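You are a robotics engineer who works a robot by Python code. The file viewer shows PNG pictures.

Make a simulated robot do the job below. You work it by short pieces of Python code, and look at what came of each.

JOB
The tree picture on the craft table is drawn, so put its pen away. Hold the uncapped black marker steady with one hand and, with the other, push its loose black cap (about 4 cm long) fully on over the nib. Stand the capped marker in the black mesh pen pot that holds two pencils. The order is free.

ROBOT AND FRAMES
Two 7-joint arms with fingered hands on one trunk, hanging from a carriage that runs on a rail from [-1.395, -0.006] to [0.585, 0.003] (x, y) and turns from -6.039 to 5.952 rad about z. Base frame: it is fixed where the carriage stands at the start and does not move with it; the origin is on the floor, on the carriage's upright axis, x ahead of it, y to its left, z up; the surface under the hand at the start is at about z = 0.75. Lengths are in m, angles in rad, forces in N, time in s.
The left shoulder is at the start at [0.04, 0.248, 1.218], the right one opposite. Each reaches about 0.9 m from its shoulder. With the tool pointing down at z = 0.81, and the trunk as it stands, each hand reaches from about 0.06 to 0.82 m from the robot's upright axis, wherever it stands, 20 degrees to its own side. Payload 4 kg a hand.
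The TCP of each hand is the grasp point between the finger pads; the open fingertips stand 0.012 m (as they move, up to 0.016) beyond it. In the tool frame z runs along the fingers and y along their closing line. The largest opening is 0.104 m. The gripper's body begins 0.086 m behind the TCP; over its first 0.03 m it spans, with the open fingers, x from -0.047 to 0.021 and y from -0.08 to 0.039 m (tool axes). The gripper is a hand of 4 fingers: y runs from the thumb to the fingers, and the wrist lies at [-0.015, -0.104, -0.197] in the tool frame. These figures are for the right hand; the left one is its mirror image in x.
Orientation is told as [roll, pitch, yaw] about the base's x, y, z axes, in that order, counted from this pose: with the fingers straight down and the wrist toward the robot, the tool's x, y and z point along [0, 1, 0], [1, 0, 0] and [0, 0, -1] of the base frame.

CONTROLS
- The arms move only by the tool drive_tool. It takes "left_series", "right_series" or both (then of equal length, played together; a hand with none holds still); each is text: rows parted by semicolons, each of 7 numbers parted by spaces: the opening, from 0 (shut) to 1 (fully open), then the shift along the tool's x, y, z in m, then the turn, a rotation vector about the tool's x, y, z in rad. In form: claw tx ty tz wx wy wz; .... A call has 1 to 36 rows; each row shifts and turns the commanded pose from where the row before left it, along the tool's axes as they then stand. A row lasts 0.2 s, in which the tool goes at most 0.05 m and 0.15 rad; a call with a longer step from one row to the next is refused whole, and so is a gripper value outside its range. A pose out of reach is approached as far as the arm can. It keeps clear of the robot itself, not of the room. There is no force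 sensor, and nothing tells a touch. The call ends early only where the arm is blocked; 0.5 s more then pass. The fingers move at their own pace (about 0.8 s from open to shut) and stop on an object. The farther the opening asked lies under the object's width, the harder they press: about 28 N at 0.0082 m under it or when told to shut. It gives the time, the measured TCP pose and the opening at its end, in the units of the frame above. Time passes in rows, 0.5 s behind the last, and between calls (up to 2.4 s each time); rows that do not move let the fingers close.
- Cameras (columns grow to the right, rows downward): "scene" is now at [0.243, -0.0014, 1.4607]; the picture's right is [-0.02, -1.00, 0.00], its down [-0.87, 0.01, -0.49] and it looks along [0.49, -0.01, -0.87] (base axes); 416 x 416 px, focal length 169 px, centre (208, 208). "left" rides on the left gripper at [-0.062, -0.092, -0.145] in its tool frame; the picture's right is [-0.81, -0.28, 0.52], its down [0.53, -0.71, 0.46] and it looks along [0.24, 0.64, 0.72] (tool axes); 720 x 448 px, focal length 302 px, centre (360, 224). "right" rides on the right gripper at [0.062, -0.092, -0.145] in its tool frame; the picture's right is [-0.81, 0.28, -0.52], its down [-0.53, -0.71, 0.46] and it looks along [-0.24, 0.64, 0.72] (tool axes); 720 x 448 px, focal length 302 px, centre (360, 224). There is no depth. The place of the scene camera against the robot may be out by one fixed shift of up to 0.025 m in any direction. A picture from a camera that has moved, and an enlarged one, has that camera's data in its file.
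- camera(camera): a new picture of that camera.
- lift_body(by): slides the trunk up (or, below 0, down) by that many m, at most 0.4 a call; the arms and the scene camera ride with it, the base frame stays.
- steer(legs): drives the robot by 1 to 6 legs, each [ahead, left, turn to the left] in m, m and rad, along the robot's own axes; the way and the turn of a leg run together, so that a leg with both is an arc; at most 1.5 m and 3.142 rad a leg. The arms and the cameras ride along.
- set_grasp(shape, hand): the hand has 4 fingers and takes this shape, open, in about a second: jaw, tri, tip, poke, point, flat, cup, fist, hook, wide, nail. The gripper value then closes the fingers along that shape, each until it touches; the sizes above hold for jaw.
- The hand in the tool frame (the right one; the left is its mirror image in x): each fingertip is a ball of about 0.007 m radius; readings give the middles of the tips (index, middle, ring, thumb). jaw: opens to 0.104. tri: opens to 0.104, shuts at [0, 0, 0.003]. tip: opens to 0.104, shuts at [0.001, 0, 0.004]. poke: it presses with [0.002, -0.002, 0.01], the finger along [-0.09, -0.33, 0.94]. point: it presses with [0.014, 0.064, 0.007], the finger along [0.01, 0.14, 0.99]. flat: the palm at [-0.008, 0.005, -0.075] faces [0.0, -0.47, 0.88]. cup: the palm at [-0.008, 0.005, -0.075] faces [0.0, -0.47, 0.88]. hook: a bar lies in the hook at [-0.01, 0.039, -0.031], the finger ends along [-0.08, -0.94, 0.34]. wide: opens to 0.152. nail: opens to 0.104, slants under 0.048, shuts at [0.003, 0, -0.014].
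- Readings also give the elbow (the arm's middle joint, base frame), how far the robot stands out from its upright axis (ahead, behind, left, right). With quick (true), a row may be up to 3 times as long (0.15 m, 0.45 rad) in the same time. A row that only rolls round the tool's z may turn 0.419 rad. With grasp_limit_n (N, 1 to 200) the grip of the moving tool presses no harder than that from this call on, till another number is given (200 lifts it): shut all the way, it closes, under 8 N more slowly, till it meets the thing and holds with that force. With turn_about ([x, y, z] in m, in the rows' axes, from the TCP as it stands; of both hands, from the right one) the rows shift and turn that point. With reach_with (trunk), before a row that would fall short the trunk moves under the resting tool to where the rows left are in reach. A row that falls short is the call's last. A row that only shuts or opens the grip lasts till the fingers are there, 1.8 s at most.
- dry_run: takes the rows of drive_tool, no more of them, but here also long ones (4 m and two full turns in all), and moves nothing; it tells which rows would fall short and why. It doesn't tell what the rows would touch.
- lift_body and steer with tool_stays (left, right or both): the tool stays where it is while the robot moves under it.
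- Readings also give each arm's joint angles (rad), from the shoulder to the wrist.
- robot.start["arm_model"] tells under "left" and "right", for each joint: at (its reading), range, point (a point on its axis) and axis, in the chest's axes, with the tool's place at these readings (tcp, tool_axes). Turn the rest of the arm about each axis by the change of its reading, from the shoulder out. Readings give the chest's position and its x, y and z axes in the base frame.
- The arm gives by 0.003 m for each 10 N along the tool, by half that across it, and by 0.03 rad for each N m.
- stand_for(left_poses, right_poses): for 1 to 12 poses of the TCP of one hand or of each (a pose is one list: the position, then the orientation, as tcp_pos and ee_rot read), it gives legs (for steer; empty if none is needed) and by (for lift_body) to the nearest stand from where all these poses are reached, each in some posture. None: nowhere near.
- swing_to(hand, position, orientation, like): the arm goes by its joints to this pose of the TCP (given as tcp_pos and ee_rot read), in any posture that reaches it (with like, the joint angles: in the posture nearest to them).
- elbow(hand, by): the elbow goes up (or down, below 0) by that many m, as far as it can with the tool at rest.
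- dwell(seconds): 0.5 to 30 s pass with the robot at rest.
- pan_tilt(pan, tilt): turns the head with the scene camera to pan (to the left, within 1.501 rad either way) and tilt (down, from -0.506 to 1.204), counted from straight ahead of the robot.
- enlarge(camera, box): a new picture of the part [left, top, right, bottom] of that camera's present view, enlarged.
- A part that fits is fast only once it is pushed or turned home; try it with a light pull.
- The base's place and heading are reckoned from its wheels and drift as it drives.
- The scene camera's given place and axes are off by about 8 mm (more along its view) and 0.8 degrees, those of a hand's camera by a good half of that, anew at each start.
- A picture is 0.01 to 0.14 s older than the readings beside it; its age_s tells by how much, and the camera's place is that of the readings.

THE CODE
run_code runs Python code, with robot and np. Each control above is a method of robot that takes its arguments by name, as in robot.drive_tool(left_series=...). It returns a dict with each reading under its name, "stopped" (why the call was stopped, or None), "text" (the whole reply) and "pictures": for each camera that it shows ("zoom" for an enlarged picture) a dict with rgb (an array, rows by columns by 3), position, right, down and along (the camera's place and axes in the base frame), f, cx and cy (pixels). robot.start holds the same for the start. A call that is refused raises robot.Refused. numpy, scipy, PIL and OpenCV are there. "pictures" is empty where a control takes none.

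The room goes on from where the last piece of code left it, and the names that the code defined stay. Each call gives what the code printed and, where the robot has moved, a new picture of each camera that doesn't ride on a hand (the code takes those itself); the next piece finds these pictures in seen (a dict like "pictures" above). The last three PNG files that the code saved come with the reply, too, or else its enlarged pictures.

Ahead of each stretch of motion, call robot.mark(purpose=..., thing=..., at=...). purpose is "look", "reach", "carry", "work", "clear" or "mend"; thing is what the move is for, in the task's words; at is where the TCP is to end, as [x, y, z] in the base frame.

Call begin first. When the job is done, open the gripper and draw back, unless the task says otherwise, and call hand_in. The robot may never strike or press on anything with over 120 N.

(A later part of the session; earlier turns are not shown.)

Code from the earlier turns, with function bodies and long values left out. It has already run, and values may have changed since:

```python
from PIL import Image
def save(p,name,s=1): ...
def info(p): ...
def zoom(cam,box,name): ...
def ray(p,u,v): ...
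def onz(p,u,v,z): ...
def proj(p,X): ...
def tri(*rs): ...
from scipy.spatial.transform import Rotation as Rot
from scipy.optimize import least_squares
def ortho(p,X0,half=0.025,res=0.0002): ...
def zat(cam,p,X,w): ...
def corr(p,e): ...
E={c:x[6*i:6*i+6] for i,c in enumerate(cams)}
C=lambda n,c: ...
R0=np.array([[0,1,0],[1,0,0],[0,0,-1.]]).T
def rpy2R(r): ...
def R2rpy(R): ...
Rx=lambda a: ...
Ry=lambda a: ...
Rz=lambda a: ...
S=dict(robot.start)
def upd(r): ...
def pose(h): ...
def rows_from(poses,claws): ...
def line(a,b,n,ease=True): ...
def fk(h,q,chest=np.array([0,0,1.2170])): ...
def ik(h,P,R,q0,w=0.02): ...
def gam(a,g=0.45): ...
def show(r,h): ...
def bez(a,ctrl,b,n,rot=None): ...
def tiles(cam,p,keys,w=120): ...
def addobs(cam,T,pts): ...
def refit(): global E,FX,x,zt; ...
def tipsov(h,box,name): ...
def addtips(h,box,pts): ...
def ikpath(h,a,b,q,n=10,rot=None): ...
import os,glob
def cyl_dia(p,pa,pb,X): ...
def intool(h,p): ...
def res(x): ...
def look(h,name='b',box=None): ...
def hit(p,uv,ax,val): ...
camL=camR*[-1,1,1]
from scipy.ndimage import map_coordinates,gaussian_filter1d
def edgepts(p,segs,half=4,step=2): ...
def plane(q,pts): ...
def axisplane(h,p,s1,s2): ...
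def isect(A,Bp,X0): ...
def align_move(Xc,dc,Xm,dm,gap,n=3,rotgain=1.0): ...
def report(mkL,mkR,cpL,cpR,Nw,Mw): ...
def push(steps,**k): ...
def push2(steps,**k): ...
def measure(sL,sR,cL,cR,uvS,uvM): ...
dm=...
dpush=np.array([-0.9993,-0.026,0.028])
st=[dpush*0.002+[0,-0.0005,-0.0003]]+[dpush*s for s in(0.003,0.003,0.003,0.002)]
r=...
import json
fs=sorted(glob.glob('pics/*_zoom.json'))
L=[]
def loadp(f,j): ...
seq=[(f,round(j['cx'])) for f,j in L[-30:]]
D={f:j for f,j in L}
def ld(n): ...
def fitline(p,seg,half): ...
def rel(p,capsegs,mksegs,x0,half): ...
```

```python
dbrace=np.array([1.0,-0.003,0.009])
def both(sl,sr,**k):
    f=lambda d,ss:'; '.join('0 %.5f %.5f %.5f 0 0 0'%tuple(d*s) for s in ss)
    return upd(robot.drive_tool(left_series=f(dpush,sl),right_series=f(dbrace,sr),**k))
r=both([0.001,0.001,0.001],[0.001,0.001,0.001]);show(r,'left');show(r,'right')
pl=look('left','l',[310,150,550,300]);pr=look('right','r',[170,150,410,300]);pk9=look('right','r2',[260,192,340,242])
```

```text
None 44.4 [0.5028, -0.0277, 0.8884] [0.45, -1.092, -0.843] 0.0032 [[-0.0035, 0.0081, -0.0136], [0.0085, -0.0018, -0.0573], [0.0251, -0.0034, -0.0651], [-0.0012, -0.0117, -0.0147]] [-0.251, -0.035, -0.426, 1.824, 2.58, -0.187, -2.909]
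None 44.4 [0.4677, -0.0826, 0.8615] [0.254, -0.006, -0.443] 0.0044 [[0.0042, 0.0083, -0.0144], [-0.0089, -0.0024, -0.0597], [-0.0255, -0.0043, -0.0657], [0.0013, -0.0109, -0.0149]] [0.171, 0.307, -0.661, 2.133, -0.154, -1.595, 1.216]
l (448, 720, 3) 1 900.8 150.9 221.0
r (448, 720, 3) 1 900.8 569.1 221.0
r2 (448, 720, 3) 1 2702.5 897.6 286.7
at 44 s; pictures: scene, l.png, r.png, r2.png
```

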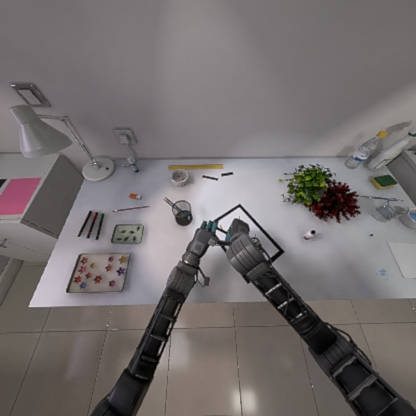

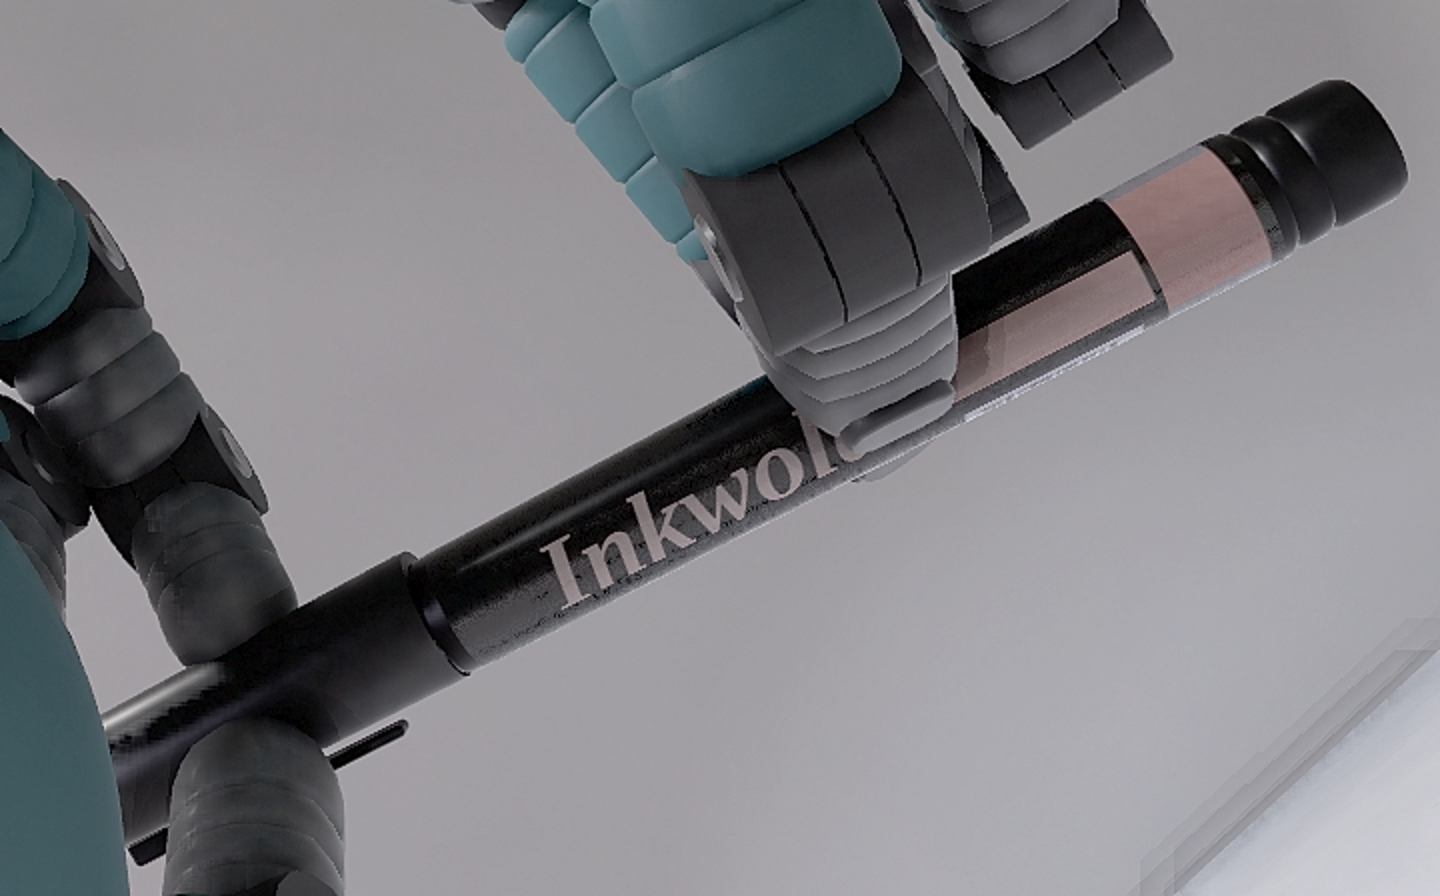

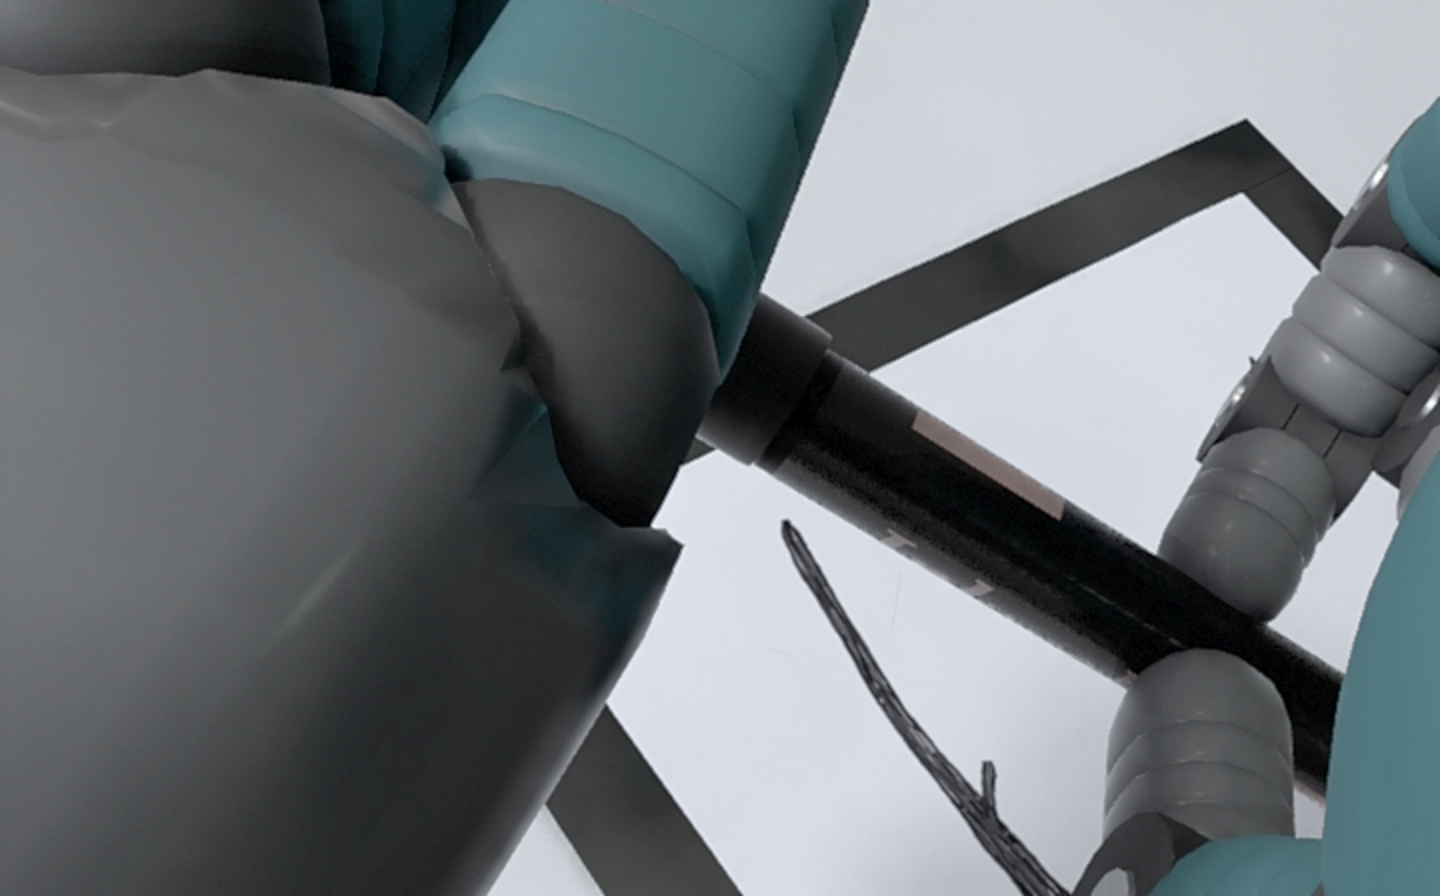

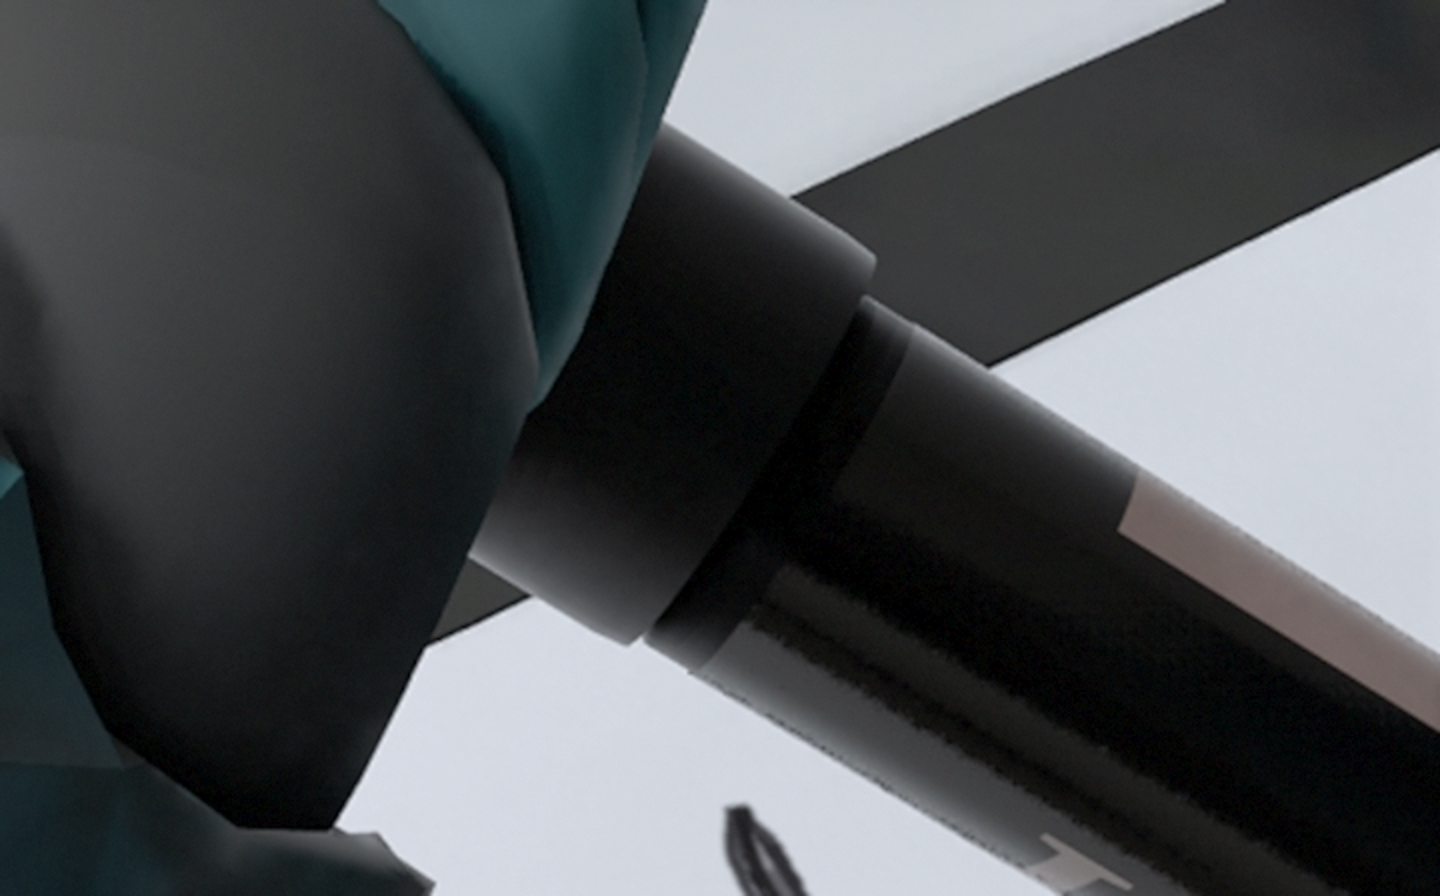

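```python
robot.mark(purpose='work',thing='black cap, light pull to test it',at=list(pose('left')[0]+dm*0.007))
r=both([-0.003,-0.004,-0.003,-0.0015],[-0.001,-0.001,-0.001,0],grasp_limit_n=20);show(r,'left');show(r,'right')
pl=look('left','l',[310,150,550,300]);pr=look('right','r',[170,150,410,300]);pk10=look('right','r2',[260,192,340,242])
for p in(pk9,pk10):print(np.round(rel(p,[((690,150),(790,210)),((490,570),(560,610))] if p is pk9 else [((600,110),(760,205)),((330,495),(500,590))],[((1150,490),(1400,645)),((720,695),(950,830))],(350,220),12),2))
```

```text
None 45.7 [0.5059, -0.0206, 0.8889] [0.451, -1.094, -0.848] 0.0028 [[-0.0068, 0.009, -0.0143], [0.0085, -0.0018, -0.0573], [0.0251, -0.0034, -0.0651], [-0.0043, -0.0127, -0.0137]] [-0.246, -0.014, -0.421, 1.834, 2.578, -0.18, -2.887]
None 45.7 [0.4681, -0.0813, 0.8638] [0.259, -0.006, -0.434] 0.0044 [[0.0042, 0.0083, -0.0144], [-0.0089, -0.0024, -0.0597], [-0.0255, -0.0043, -0.0657], [0.003, -0.0114, -0.0152]] [0.173, 0.305, -0.663, 2.135, -0.152, -1.593, 1.213]
l (448, 720, 3) 1 900.8 150.9 221.0
r (448, 720, 3) 1 900.8 569.1 221.0
r2 (448, 720, 3) 1 2702.5 897.6 286.7
[0.37 0.67]
[-0.05 -0.07]
at 46 s; pictures: scene, l.png, r.png, r2.png
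```

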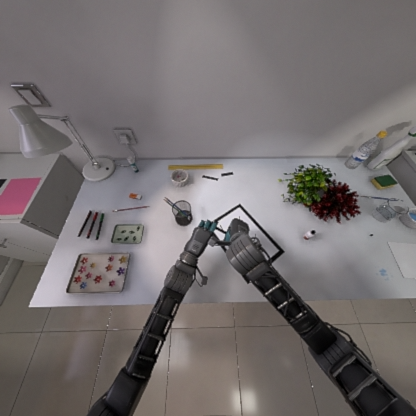

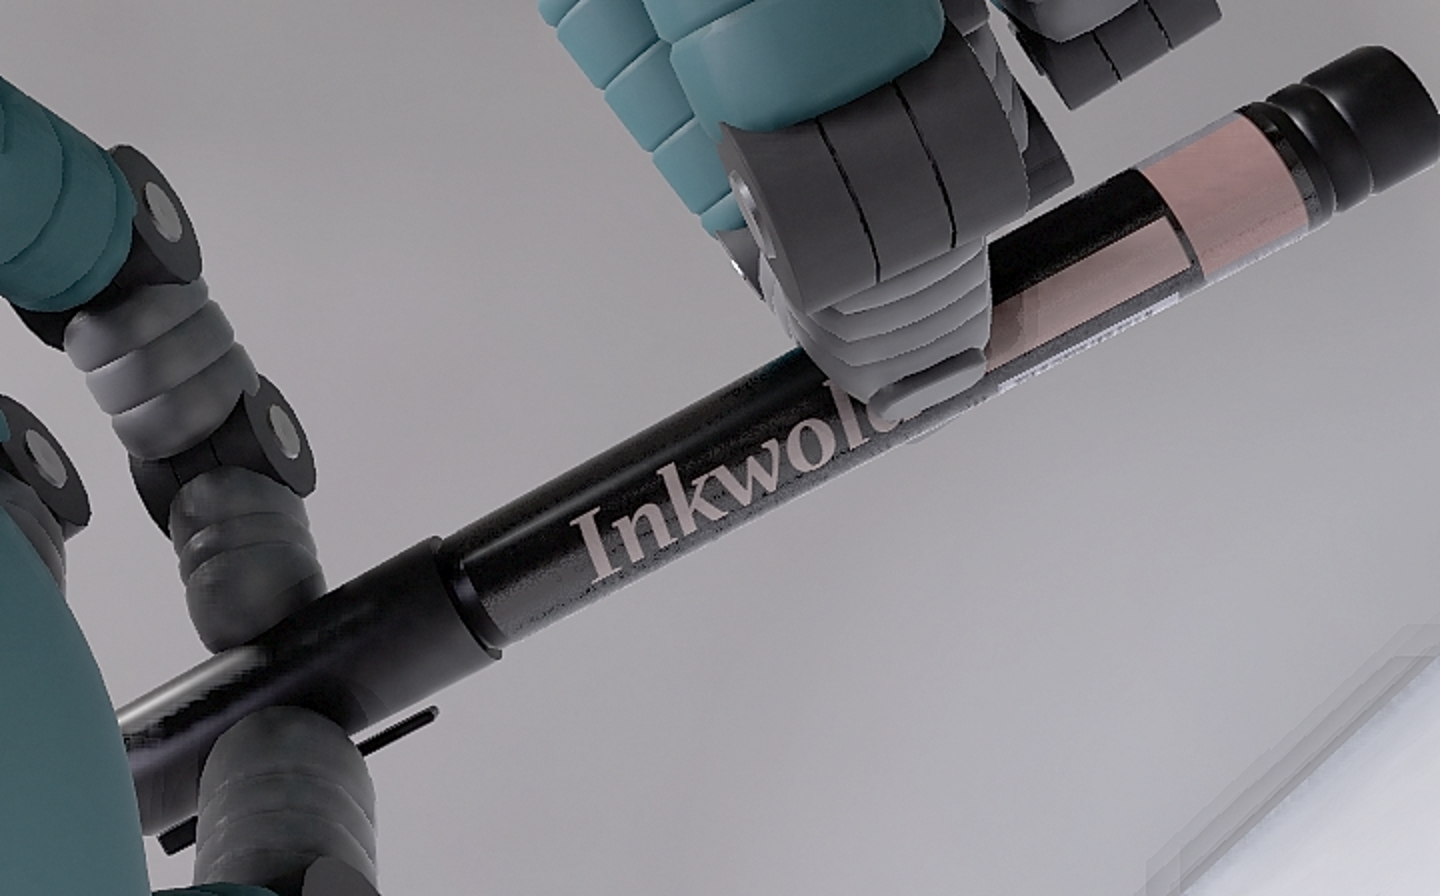

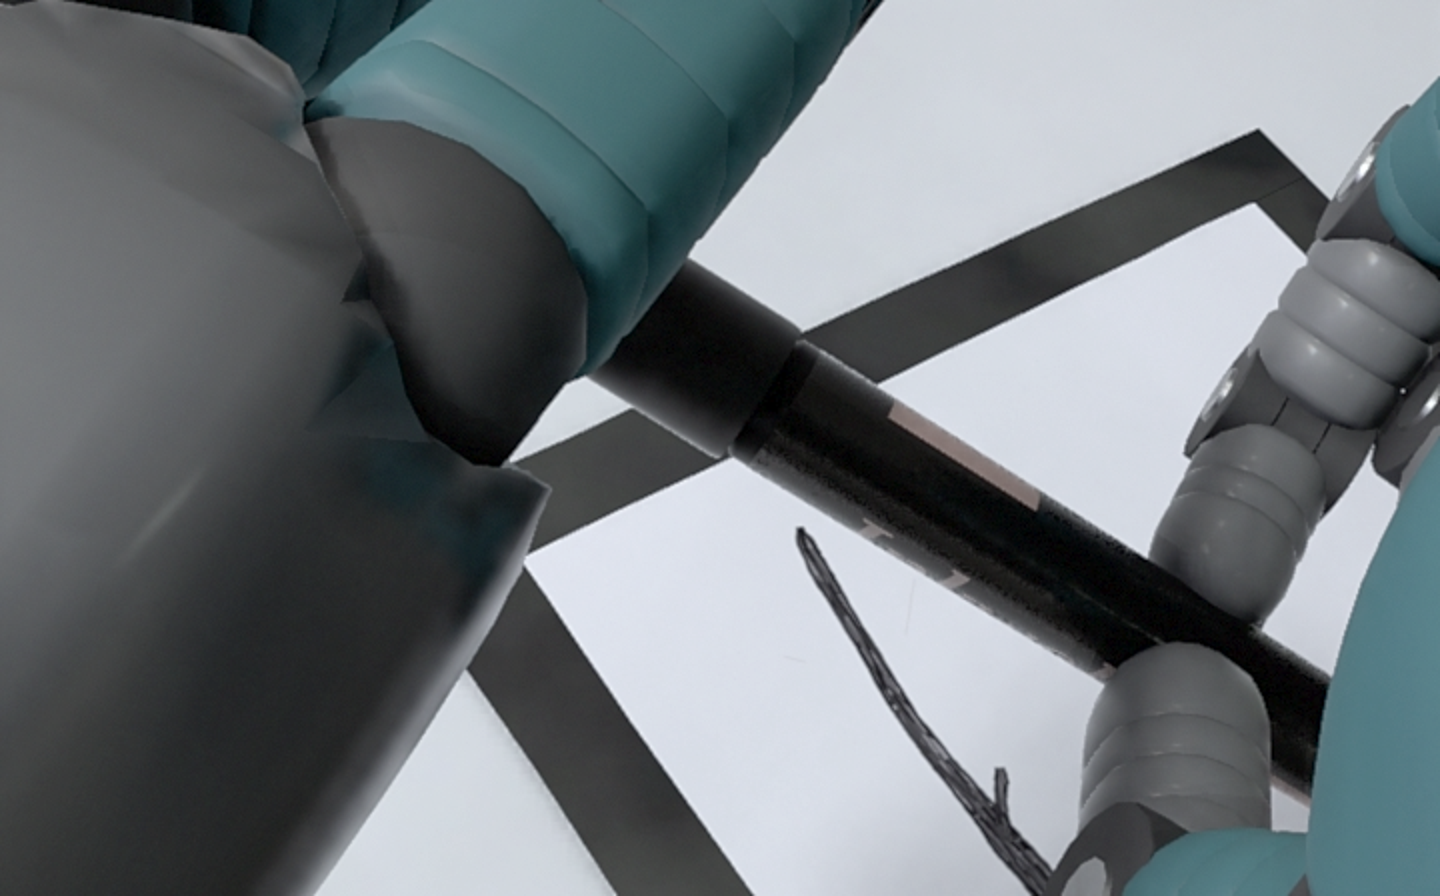

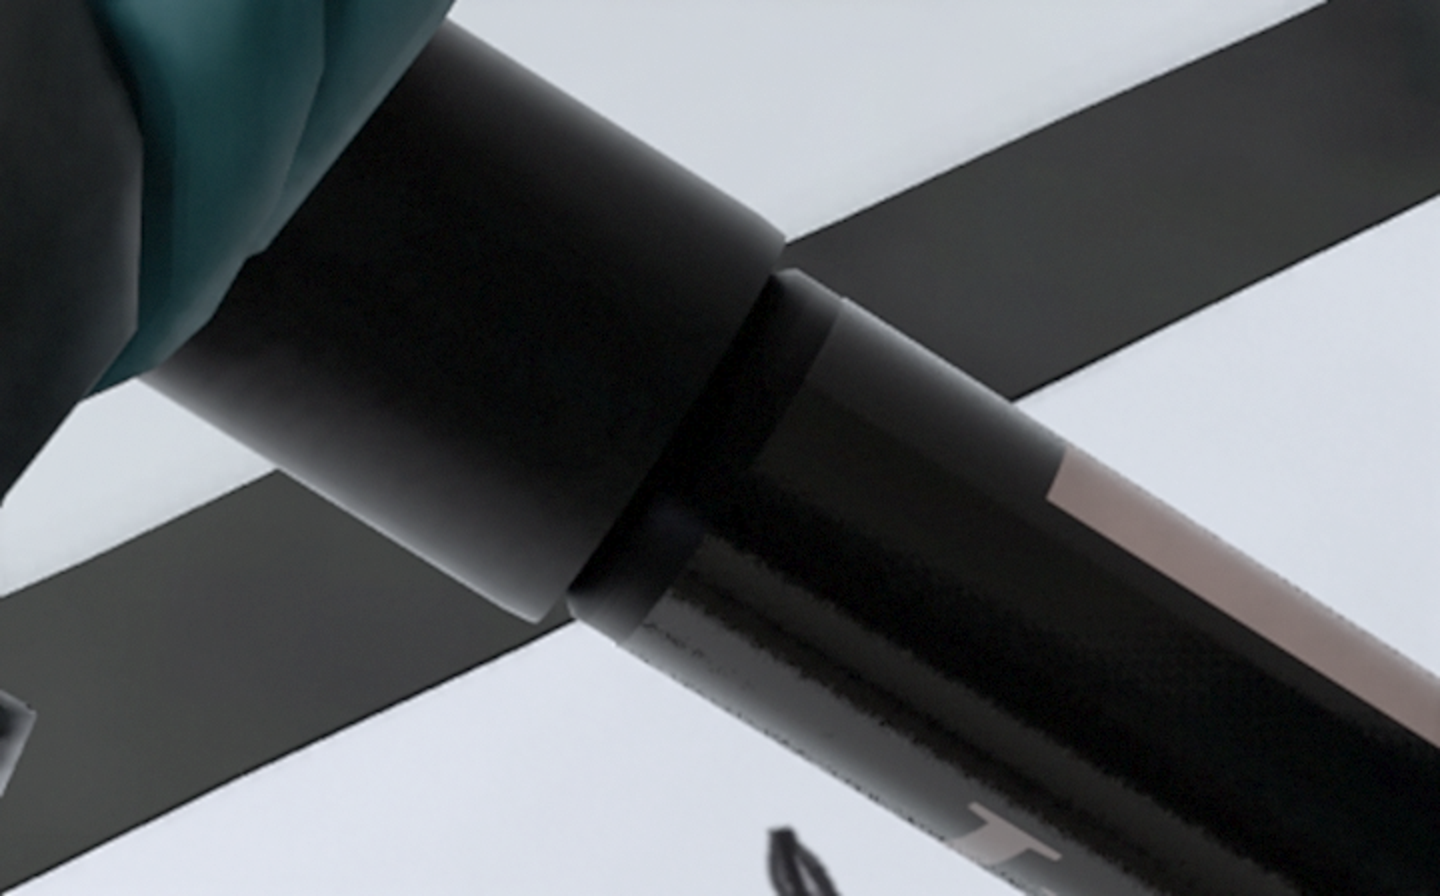

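```python
r=both([-0.001,-0.001,-0.001],[0,0,0],grasp_limit_n=6);show(r,'left');show(r,'right')
pl=look('left','l',[310,150,550,300]);pr=look('right','r',[170,150,410,300]);pk11=look('right','r2',[260,192,340,242])
print(np.round(rel(pk11,[((600,110),(740,195)),((330,495),(490,585))],[((1150,490),(1400,645)),((720,695),(950,830))],(350,220),12),2))
```

```text
None 46.8 [0.5062, -0.0181, 0.8881] [0.453, -1.092, -0.85] 0.0047 [[-0.0041, 0.0091, -0.0128], [0.0085, -0.0018, -0.0573], [0.0251, -0.0034, -0.0651], [-0.0028, -0.0141, -0.0138]] [-0.25, -0.021, -0.412, 1.836, 2.505, -0.185, -2.819]
None 46.8 [0.4683, -0.08, 0.8632] [0.259, -0.006, -0.433] 0.0052 [[0.0042, 0.0083, -0.0144], [-0.0089, -0.0024, -0.0597], [-0.0255, -0.0043, -0.0657], [0.0037, -0.0138, -0.0145]] [0.176, 0.304, -0.663, 2.135, -0.152, -1.595, 1.211]
l (448, 720, 3) 1 900.8 150.9 221.0
r (448, 720, 3) 1 900.8 569.1 221.0
r2 (448, 720, 3) 1 2702.5 897.6 286.7
[ 2.03 -2.78]
at 47 s; pictures: scene, l.png, r.png, r2.png
```

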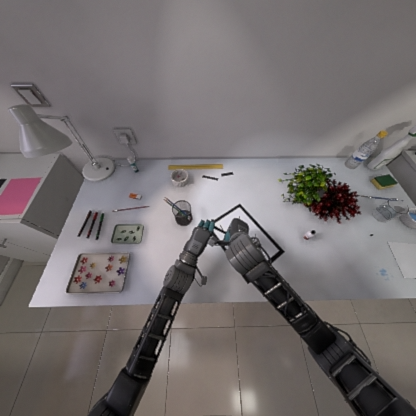

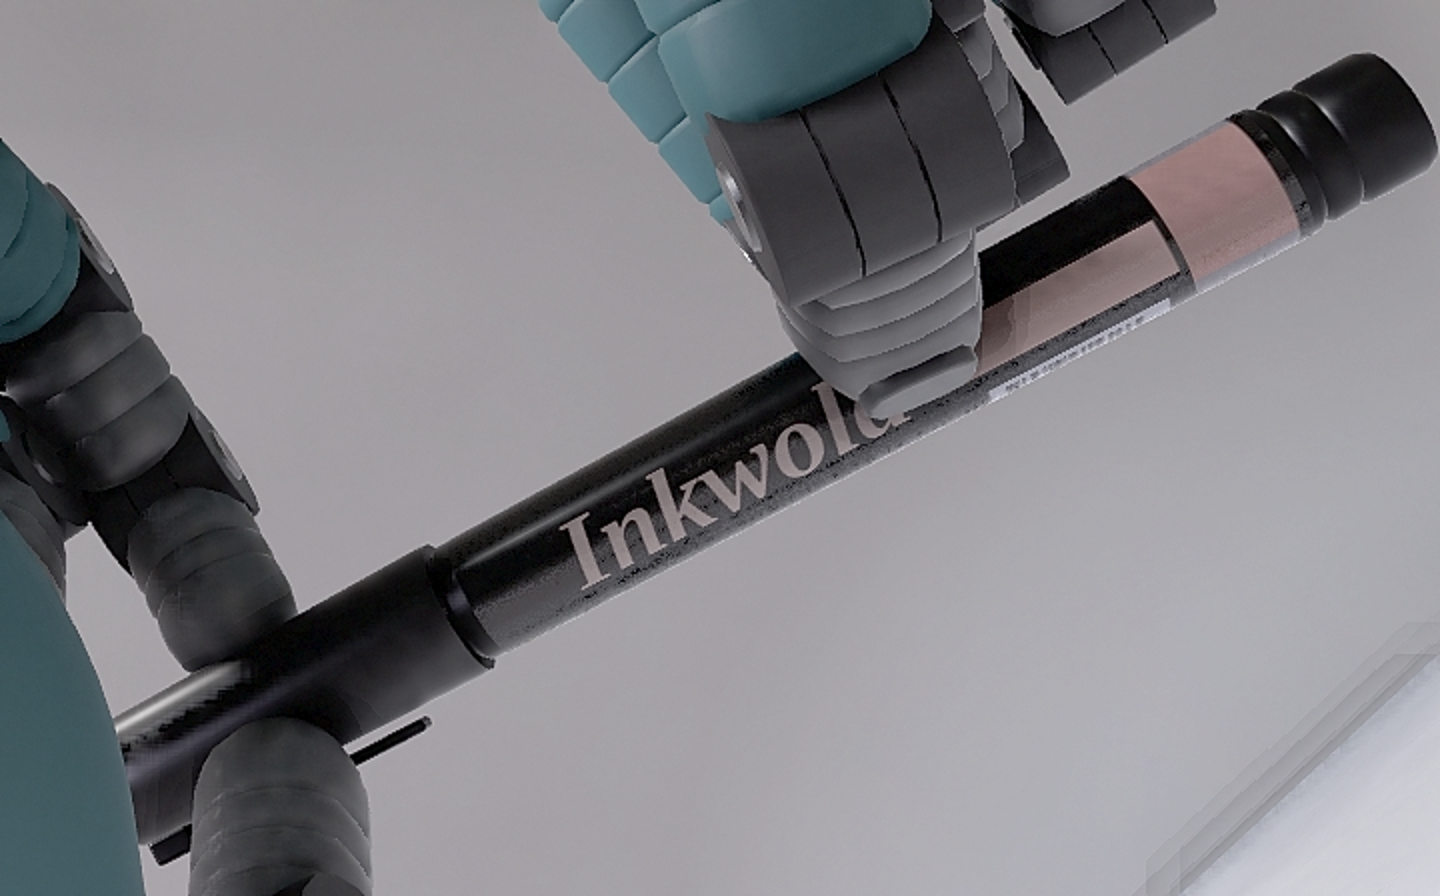

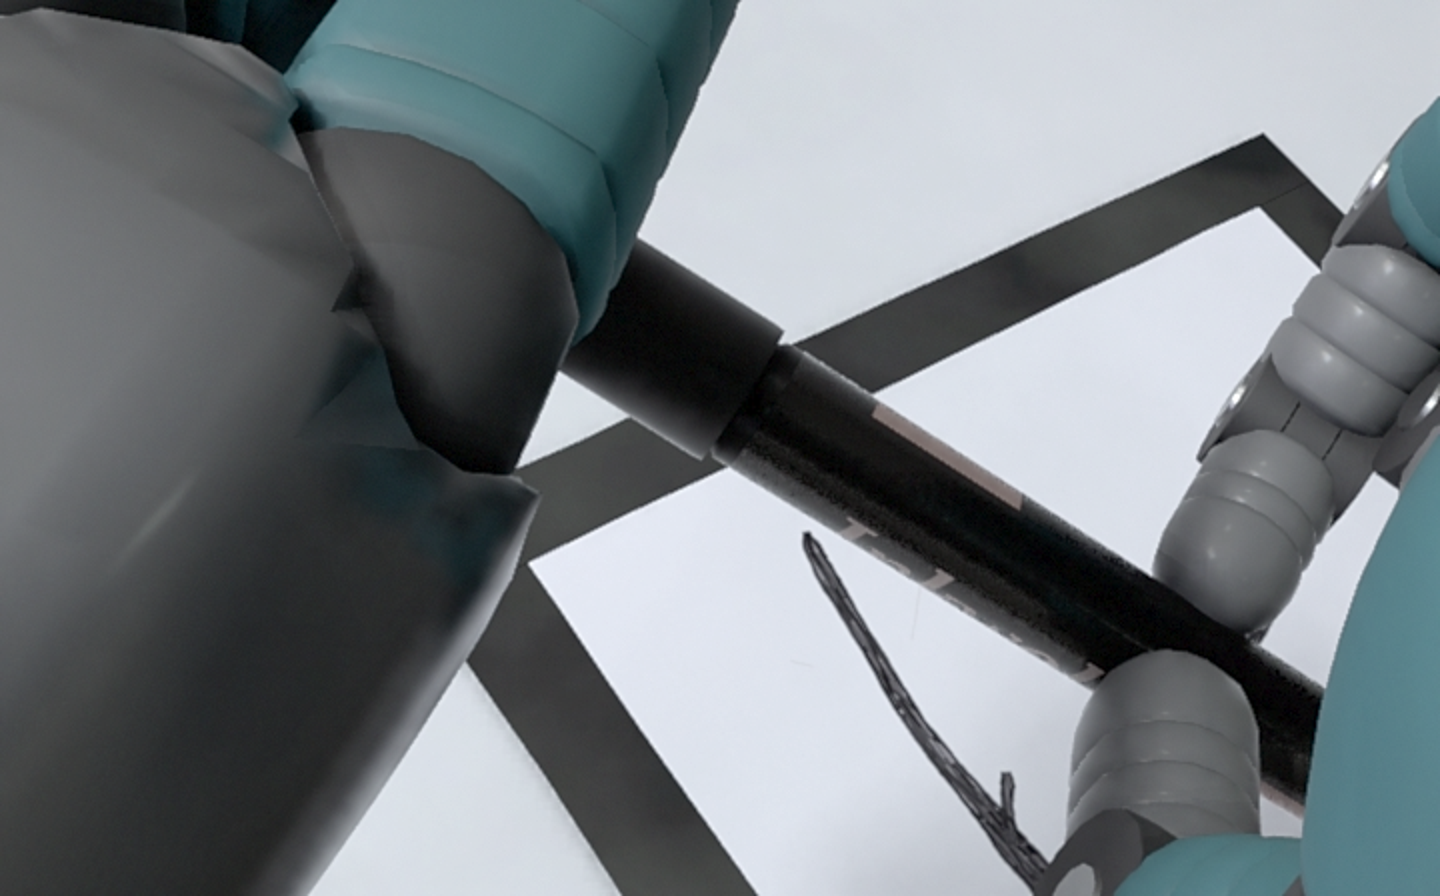

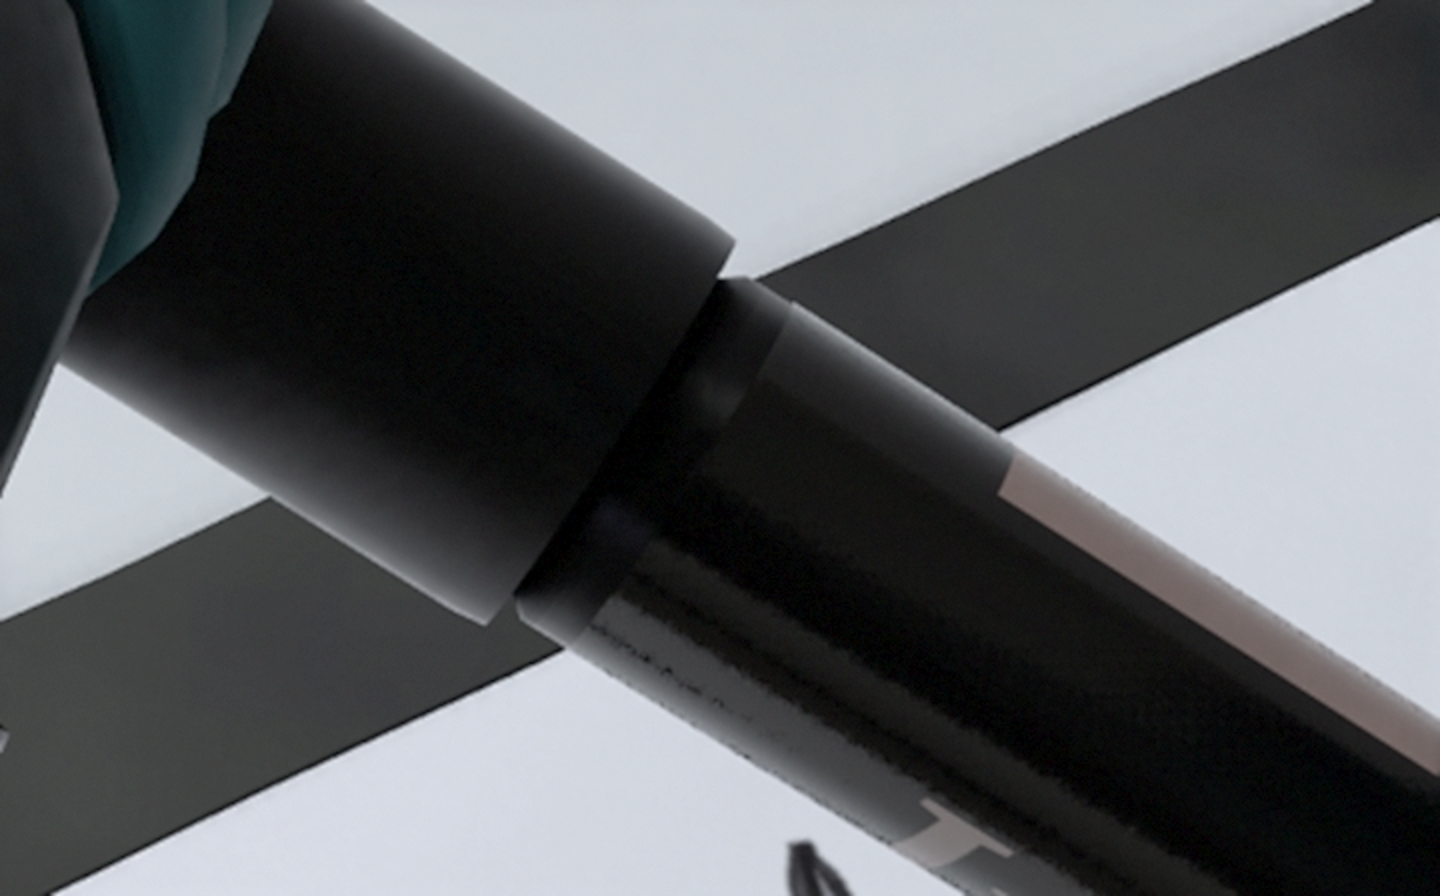

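```python
print('joint off mm, tilt deg',np.round(rel(pk11,[((400,28),(700,217)),((290,510),(460,611))],[((1030,466),(1400,690)),((620,678),(880,838))],(300,220),8),2))
ps=C('potS','scene');pL_=C('potL','left')
rimS=np.array([(250,380),(603,370),(440,220),(415,533),(300,270),(560,262),(560,475),(290,480)])/2
def rimpts(p,c0,r0,z0,angs):
    out=[]
    g=p['rgb'].astype(float).mean(2)
    for t in np.radians(angs):
        rr=np.arange(r0-0.001,r0+0.008,0.0001);uv=np.array([proj(p,[c0[0]+r_*np.cos(t),c0[1]+r_*np.sin(t),z0]) for r_ in rr])
        v=map_coordinates(g,(uv-0.5).T[::-1],order=1);d=gaussian_filter1d(v,2,order=1);out.append(uv[d.argmax()])
    return out
rimS=[np.array(a)/2 for a in[(250,380),(603,370),(440,220),(415,533),(320,255),(550,255),(560,473),(290,482)]]
rimL=[(163,215),(335,53),(434,160),(275,315),(205,107),(405,85),(390,263),(195,283)]
def f(v):
    return [np.linalg.norm(onz(p,*uv,v[2])[:2]-v[:2])-v[3] for p,U in((ps,rimS),(pL_,rimL)) for uv in U]
s=least_squares(f,[0.6,0.1,0.835,0.04]);print('rim',s.x,np.abs(s.fun).max())
print('er',tri(ray(pL_,498,265),ray(ps,603/2,553/2)),tri(ray(pL_,503,293),ray(ps,590/2,592/2)))
def line3(a1,a2,b1,b2):
    A=(pL_['position'],np.cross(ray(pL_,*a1)[1],ray(pL_,*a2)[1]));Bq=(ps['position'],np.cross(ray(ps,*b1)[1],ray(ps,*b2)[1]))
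    d=np.cross(A[1],Bq[1]);d/=np.linalg.norm(d);d*=np.sign(d[2])
    return np.linalg.solve(np.array([A[1],Bq[1],[0,0,1]]),[A[1]@A[0],Bq[1]@Bq[0],0.80]),d
print('blue',line3((70,166),(490,263),(170/2,207/2),(595/2,548/2)));print('green',line3((80,197),(493,291),(152/2,246/2),(582/2,585/2)))
Pr3=robot.camera(camera='right')['pictures']['right'];save(Pr3,'a.png')
Pl3=robot.camera(camera='left')['pictures']['left'];save(Pl3,'b.png')
```

```text
joint off mm, tilt deg [-0.03  0.09]
rim [0.6001 0.1019 0.8388 0.0428] 0.0026940596304914563
er (array([0.593 , 0.0669, 0.7542]), [np.float64(0.00035786713130144714), np.float64(0.00035786713130153225)]) (array([0.5803, 0.0699, 0.758 ]), [np.float64(9.211149313657658e-05), np.float64(9.211149313662039e-05)])
blue (array([0.6021, 0.0985, 0.8   ]), array([0.1931, 0.5793, 0.7919]))
green (array([0.591 , 0.1009, 0.8   ]), array([0.1809, 0.5694, 0.8019]))
at 47 s; pictures: a.png, b.png
```

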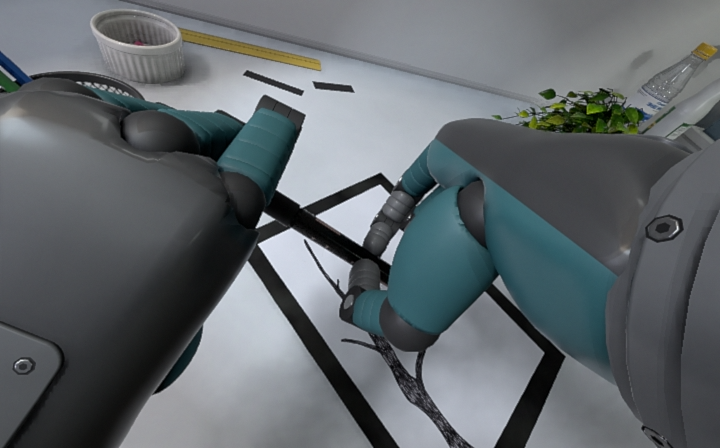

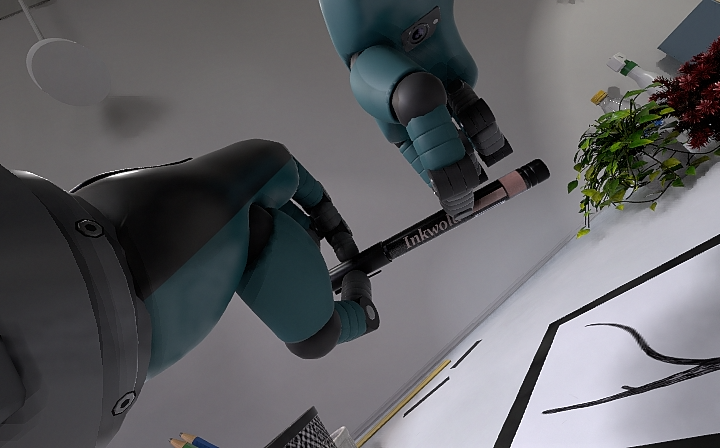

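```python
a=pose('right');T=(np.array([0.48,-0.17,0.94]),Rz(8)@R0)
robot.mark(purpose='clear',thing='black marker',at=list(T[0]))
up=a[0]-a[1][:,2]*0.018
P=[a,a,a,(up,a[1])]+bez((up,a[1]),up-a[1][:,2]*0.035,T,6)
r=upd(robot.drive_tool(right_series=rows_from(P,[0.3]*12)));show(r,'right');show(r,'left')
pl=look('left','l',[310,150,550,300]);Pr4=robot.camera(camera='right')['pictures']['right'];save(Pr4,'a.png')
```

```text
None 49.9 [0.4789, -0.1696, 0.9401] [-0.001, 0.0, 0.137] 0.0313 [[0.0021, 0.0235, -0.0134], [-0.0093, -0.0036, -0.0473], [-0.025, -0.0077, -0.056], [0.0023, -0.0232, -0.0146]] [0.347, 0.588, -0.468, 2.238, 0.417, -1.62, 0.59]
None 49.9 [0.5063, -0.0178, 0.8883] [0.449, -1.091, -0.844] 0.0059 [[-0.0025, 0.0089, -0.0127], [0.0085, -0.0018, -0.0573], [0.0251, -0.0034, -0.0651], [-0.0033, -0.0123, -0.0147]] [-0.25, -0.021, -0.412, 1.838, 2.505, -0.183, -2.817]
l (448, 720, 3) 1 900.8 150.9 221.0
at 50 s; pictures: scene, l.png, a.png
```

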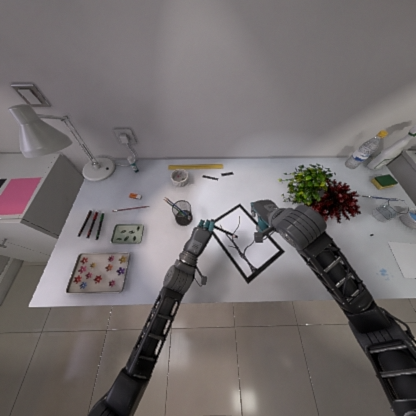

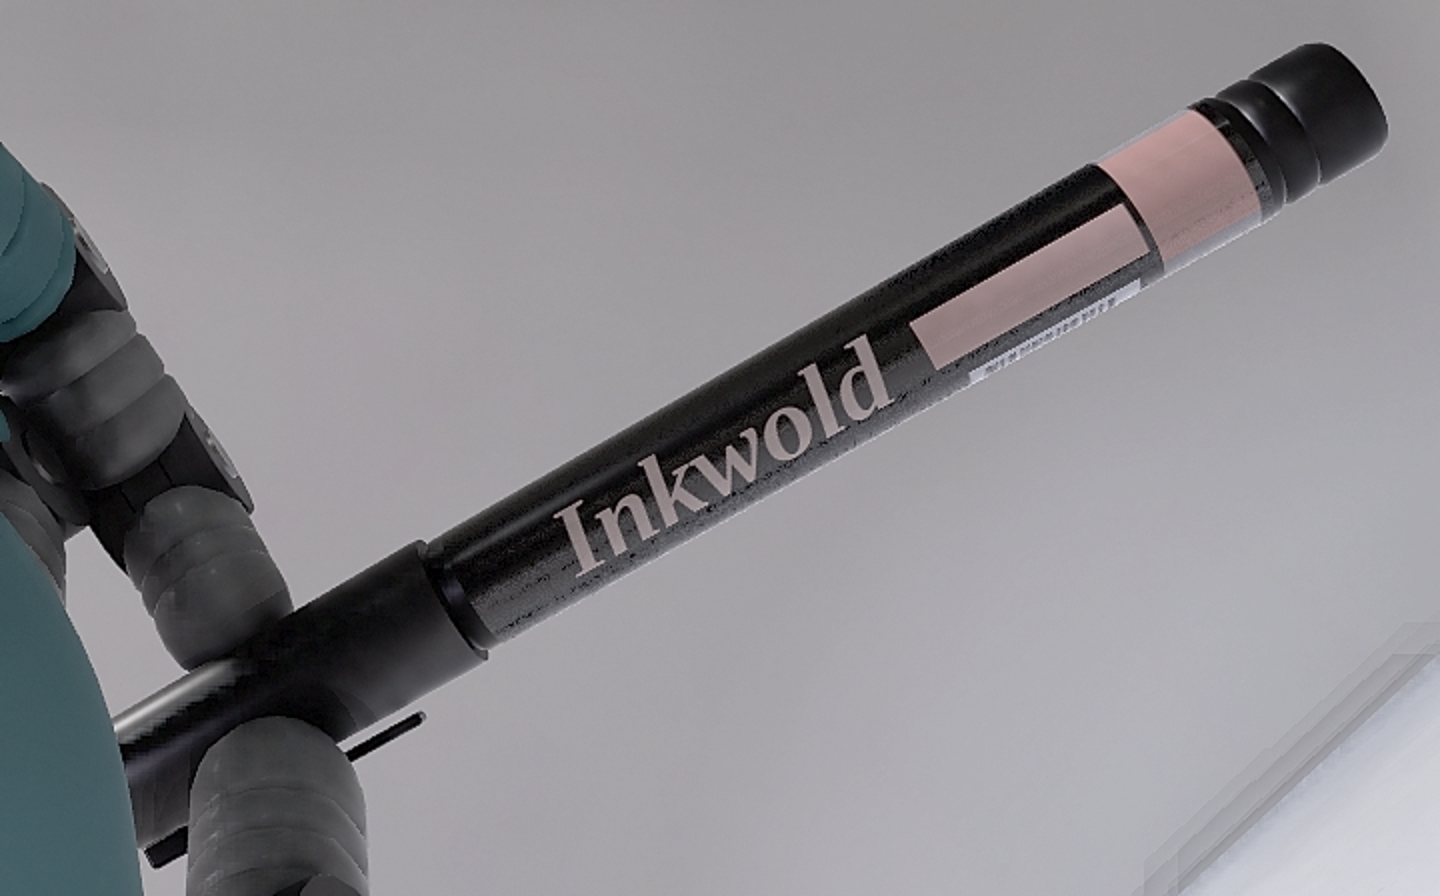

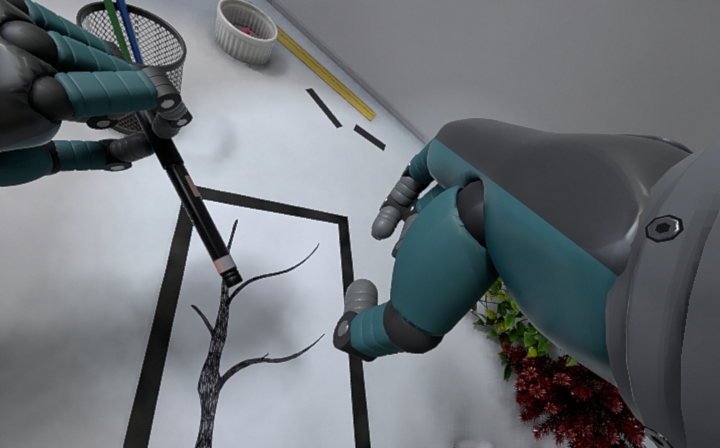

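```python
qL=corr(pl,E['left']);qR=corr(Pr4,E['right'])
Tw,e=tri(ray(qL,1358/2,94/2),ray(qR,235,283));Mw,e2=tri(ray(qL,453/2,599/2),ray(qR,173,166));print(Tw,e,Mw,e2)
P_,R_=pose('left');tailL=R_.T@(Tw-P_);mouthL=R_.T@(Mw-P_);print(tailL,mouthL,np.linalg.norm(Tw-Mw))
upL=(mouthL-tailL)/np.linalg.norm(mouthL-tailL);print(upL)
pc=np.array([0.600,0.102]);nd=np.array([0.94,-0.34]);lean=np.radians(12)
upW=np.r_[nd*np.sin(lean),np.cos(lean)]
def potR(az):
    zW=np.array([np.cos(np.radians(az)),np.sin(np.radians(az)),0])
    def fr(u,z):z=z-u*(z@u);z/=np.linalg.norm(z);return np.stack([u,np.cross(z,u),z],1)
    return fr(upW,zW)@fr(upL,np.array([0,0,1.])).T
foot=np.r_[pc+nd*0.010,0.7535]
for az in(0,-20,-35):
    Rp=potR(az);hov=(foot+upW*0.105-Rp@tailL,Rp);end=(foot-Rp@tailL,Rp)
    a=pose('left');n=14
    P=[a]+bez(a,[0.56,0.0,0.99],hov,n)+line(hov,end,4)
    print(az,hov[0],end[0],np.linalg.norm(Rot.from_matrix(Rp@a[1].T).as_rotvec()),'cam',end[0]+Rp@camL)
    print(robot.dry_run(left_series=rows_from(P,[0]*30))['text'])
    q=np.array(S['left_joint angles'])
    for p_,Rr in P[1:]:q,e=ik('left',p_,Rr,q)
    print(q,e)
print(np.array([p_+Rr@tailL for p_,Rr in P]))
```

```text
[ 0.4556 -0.1167  0.8669] [np.float64(0.0006508740730913342), np.float64(0.0006508740730915133)] [ 0.487  -0.0365  0.8869] [np.float64(0.00027030470343758663), np.float64(0.00027030470343761037)]
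[-0.1131 -0.0004 -0.0039] [-0.0249 -0.0007 -0.0101] 0.08845899273737386
[ 0.9975 -0.0031 -0.071 ]
0 [0.6636 0.0826 0.9639] [0.6431 0.09   0.8612] 1.3465571381967378 cam [0.4869 0.1835 0.8468]
every row is in reach
left fingertips at the last pose, as now bent (base frame): [[0.63, 0.08, 0.862], [0.59, 0.089, 0.886], [0.587, 0.09, 0.903], [0.628, 0.102, 0.864]]
[ 0.9275  0.7417 -1.5059  1.6408  2.4575  0.3135 -2.7764] 9.592359627817172e-05
-20 [0.6626 0.0785 0.9638] [0.6421 0.0859 0.8611] 1.3590874579330696 cam [0.5266 0.2261 0.8419]
every row is in reach
left fingertips at the last pose, as now bent (base frame): [[0.627, 0.08, 0.862], [0.593, 0.105, 0.886], [0.591, 0.107, 0.903], [0.633, 0.102, 0.863]]
[ 0.7072  0.7077 -1.1136  1.4601  2.4871 -0.336  -3.002 ] 8.223133077912575e-05
-35 [0.6609 0.0758 0.964 ] [0.6404 0.0832 0.8613] 1.4189280229508532 cam [0.5646 0.2473 0.8359]
every row is in reach
left fingertips at the last pose, as now bent (base frame): [[0.625, 0.082, 0.863], [0.599, 0.115, 0.886], [0.598, 0.119, 0.903], [0.636, 0.101, 0.862]]
[ 0.6571  0.5712 -0.8749  1.2207  2.3299 -0.8288 -2.9955] 2.709101821755226e-05
[[ 0.4556 -0.1167  0.8669]
 [ 0.4582 -0.1125  0.8695]
 [ 0.4622 -0.1061  0.8723]
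 [ 0.4679 -0.0974  0.8749]
 [ 0.4757 -0.0861  0.8767]
 [ 0.4858 -0.0721  0.8777]
 [ 0.4982 -0.0557  0.8775]
 [ 0.5129 -0.0371  0.8764]
 [ 0.5295 -0.0169  0.8743]
 [ 0.5475  0.004   0.8716]
 [ 0.5663  0.025   0.8684]
 [ 0.5849  0.0451  0.865 ]
 [ 0.6024  0.0634  0.8616]
 [ 0.6177  0.079   0.8586]
 [ 0.6299  0.0912  0.8562]
 [ 0.6258  0.0927  0.8353]
 [ 0.6197  0.0949  0.8049]
 [ 0.6136  0.0971  0.7744]
 [ 0.6094  0.0986  0.7535]]
at 50 s; pictures: scene
```

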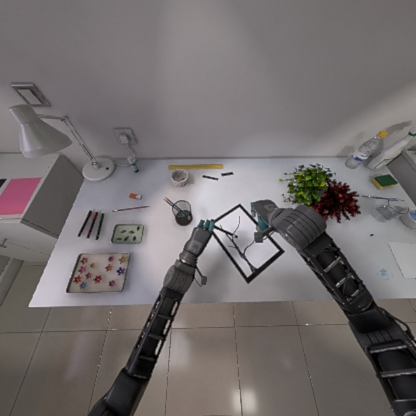

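```python
Rp=potR(0);hov=(foot+upW*0.108-Rp@tailL,Rp);a=pose('left');n=14
P=[a]+bez(a,[0.56,0.0,0.995],hov,n)
robot.mark(purpose='carry',thing='capped marker to the pen pot',at=list(foot-Rp@tailL))
r=upd(robot.drive_tool(left_series=rows_from(P,[0]*n)));show(r,'left');print(hov[0],R2rpy(hov[1]),r['left_elbow'])
Pl5=robot.camera(camera='left')['pictures']['left'];save(Pl5,'a.png',2)
Pr5=robot.camera(camera='right')['pictures']['right'];save(Pr5,'b.png',2)
zoom('scene',[150,170,220,240],'s')
```

```text
None 53.2 [0.6658, 0.0817, 0.9657] [1.309, 0.071, -1.576] 0.0055 [[-0.0038, 0.0091, -0.0126], [0.0085, -0.0018, -0.0573], [0.0251, -0.0034, -0.0651], [-0.0029, -0.0139, -0.0149]] [1.408, 0.759, -1.85, 1.758, 2.733, 0.393, -2.709]
[0.6642 0.0824 0.9669] [ 1.303   0.0751 -1.5716] [0.2934, 0.4489, 1.1693]
s (416, 416, 3) 2 1002.5 344.7 225.8
at 53 s; pictures: scene, a.png, b.png, s.png
```

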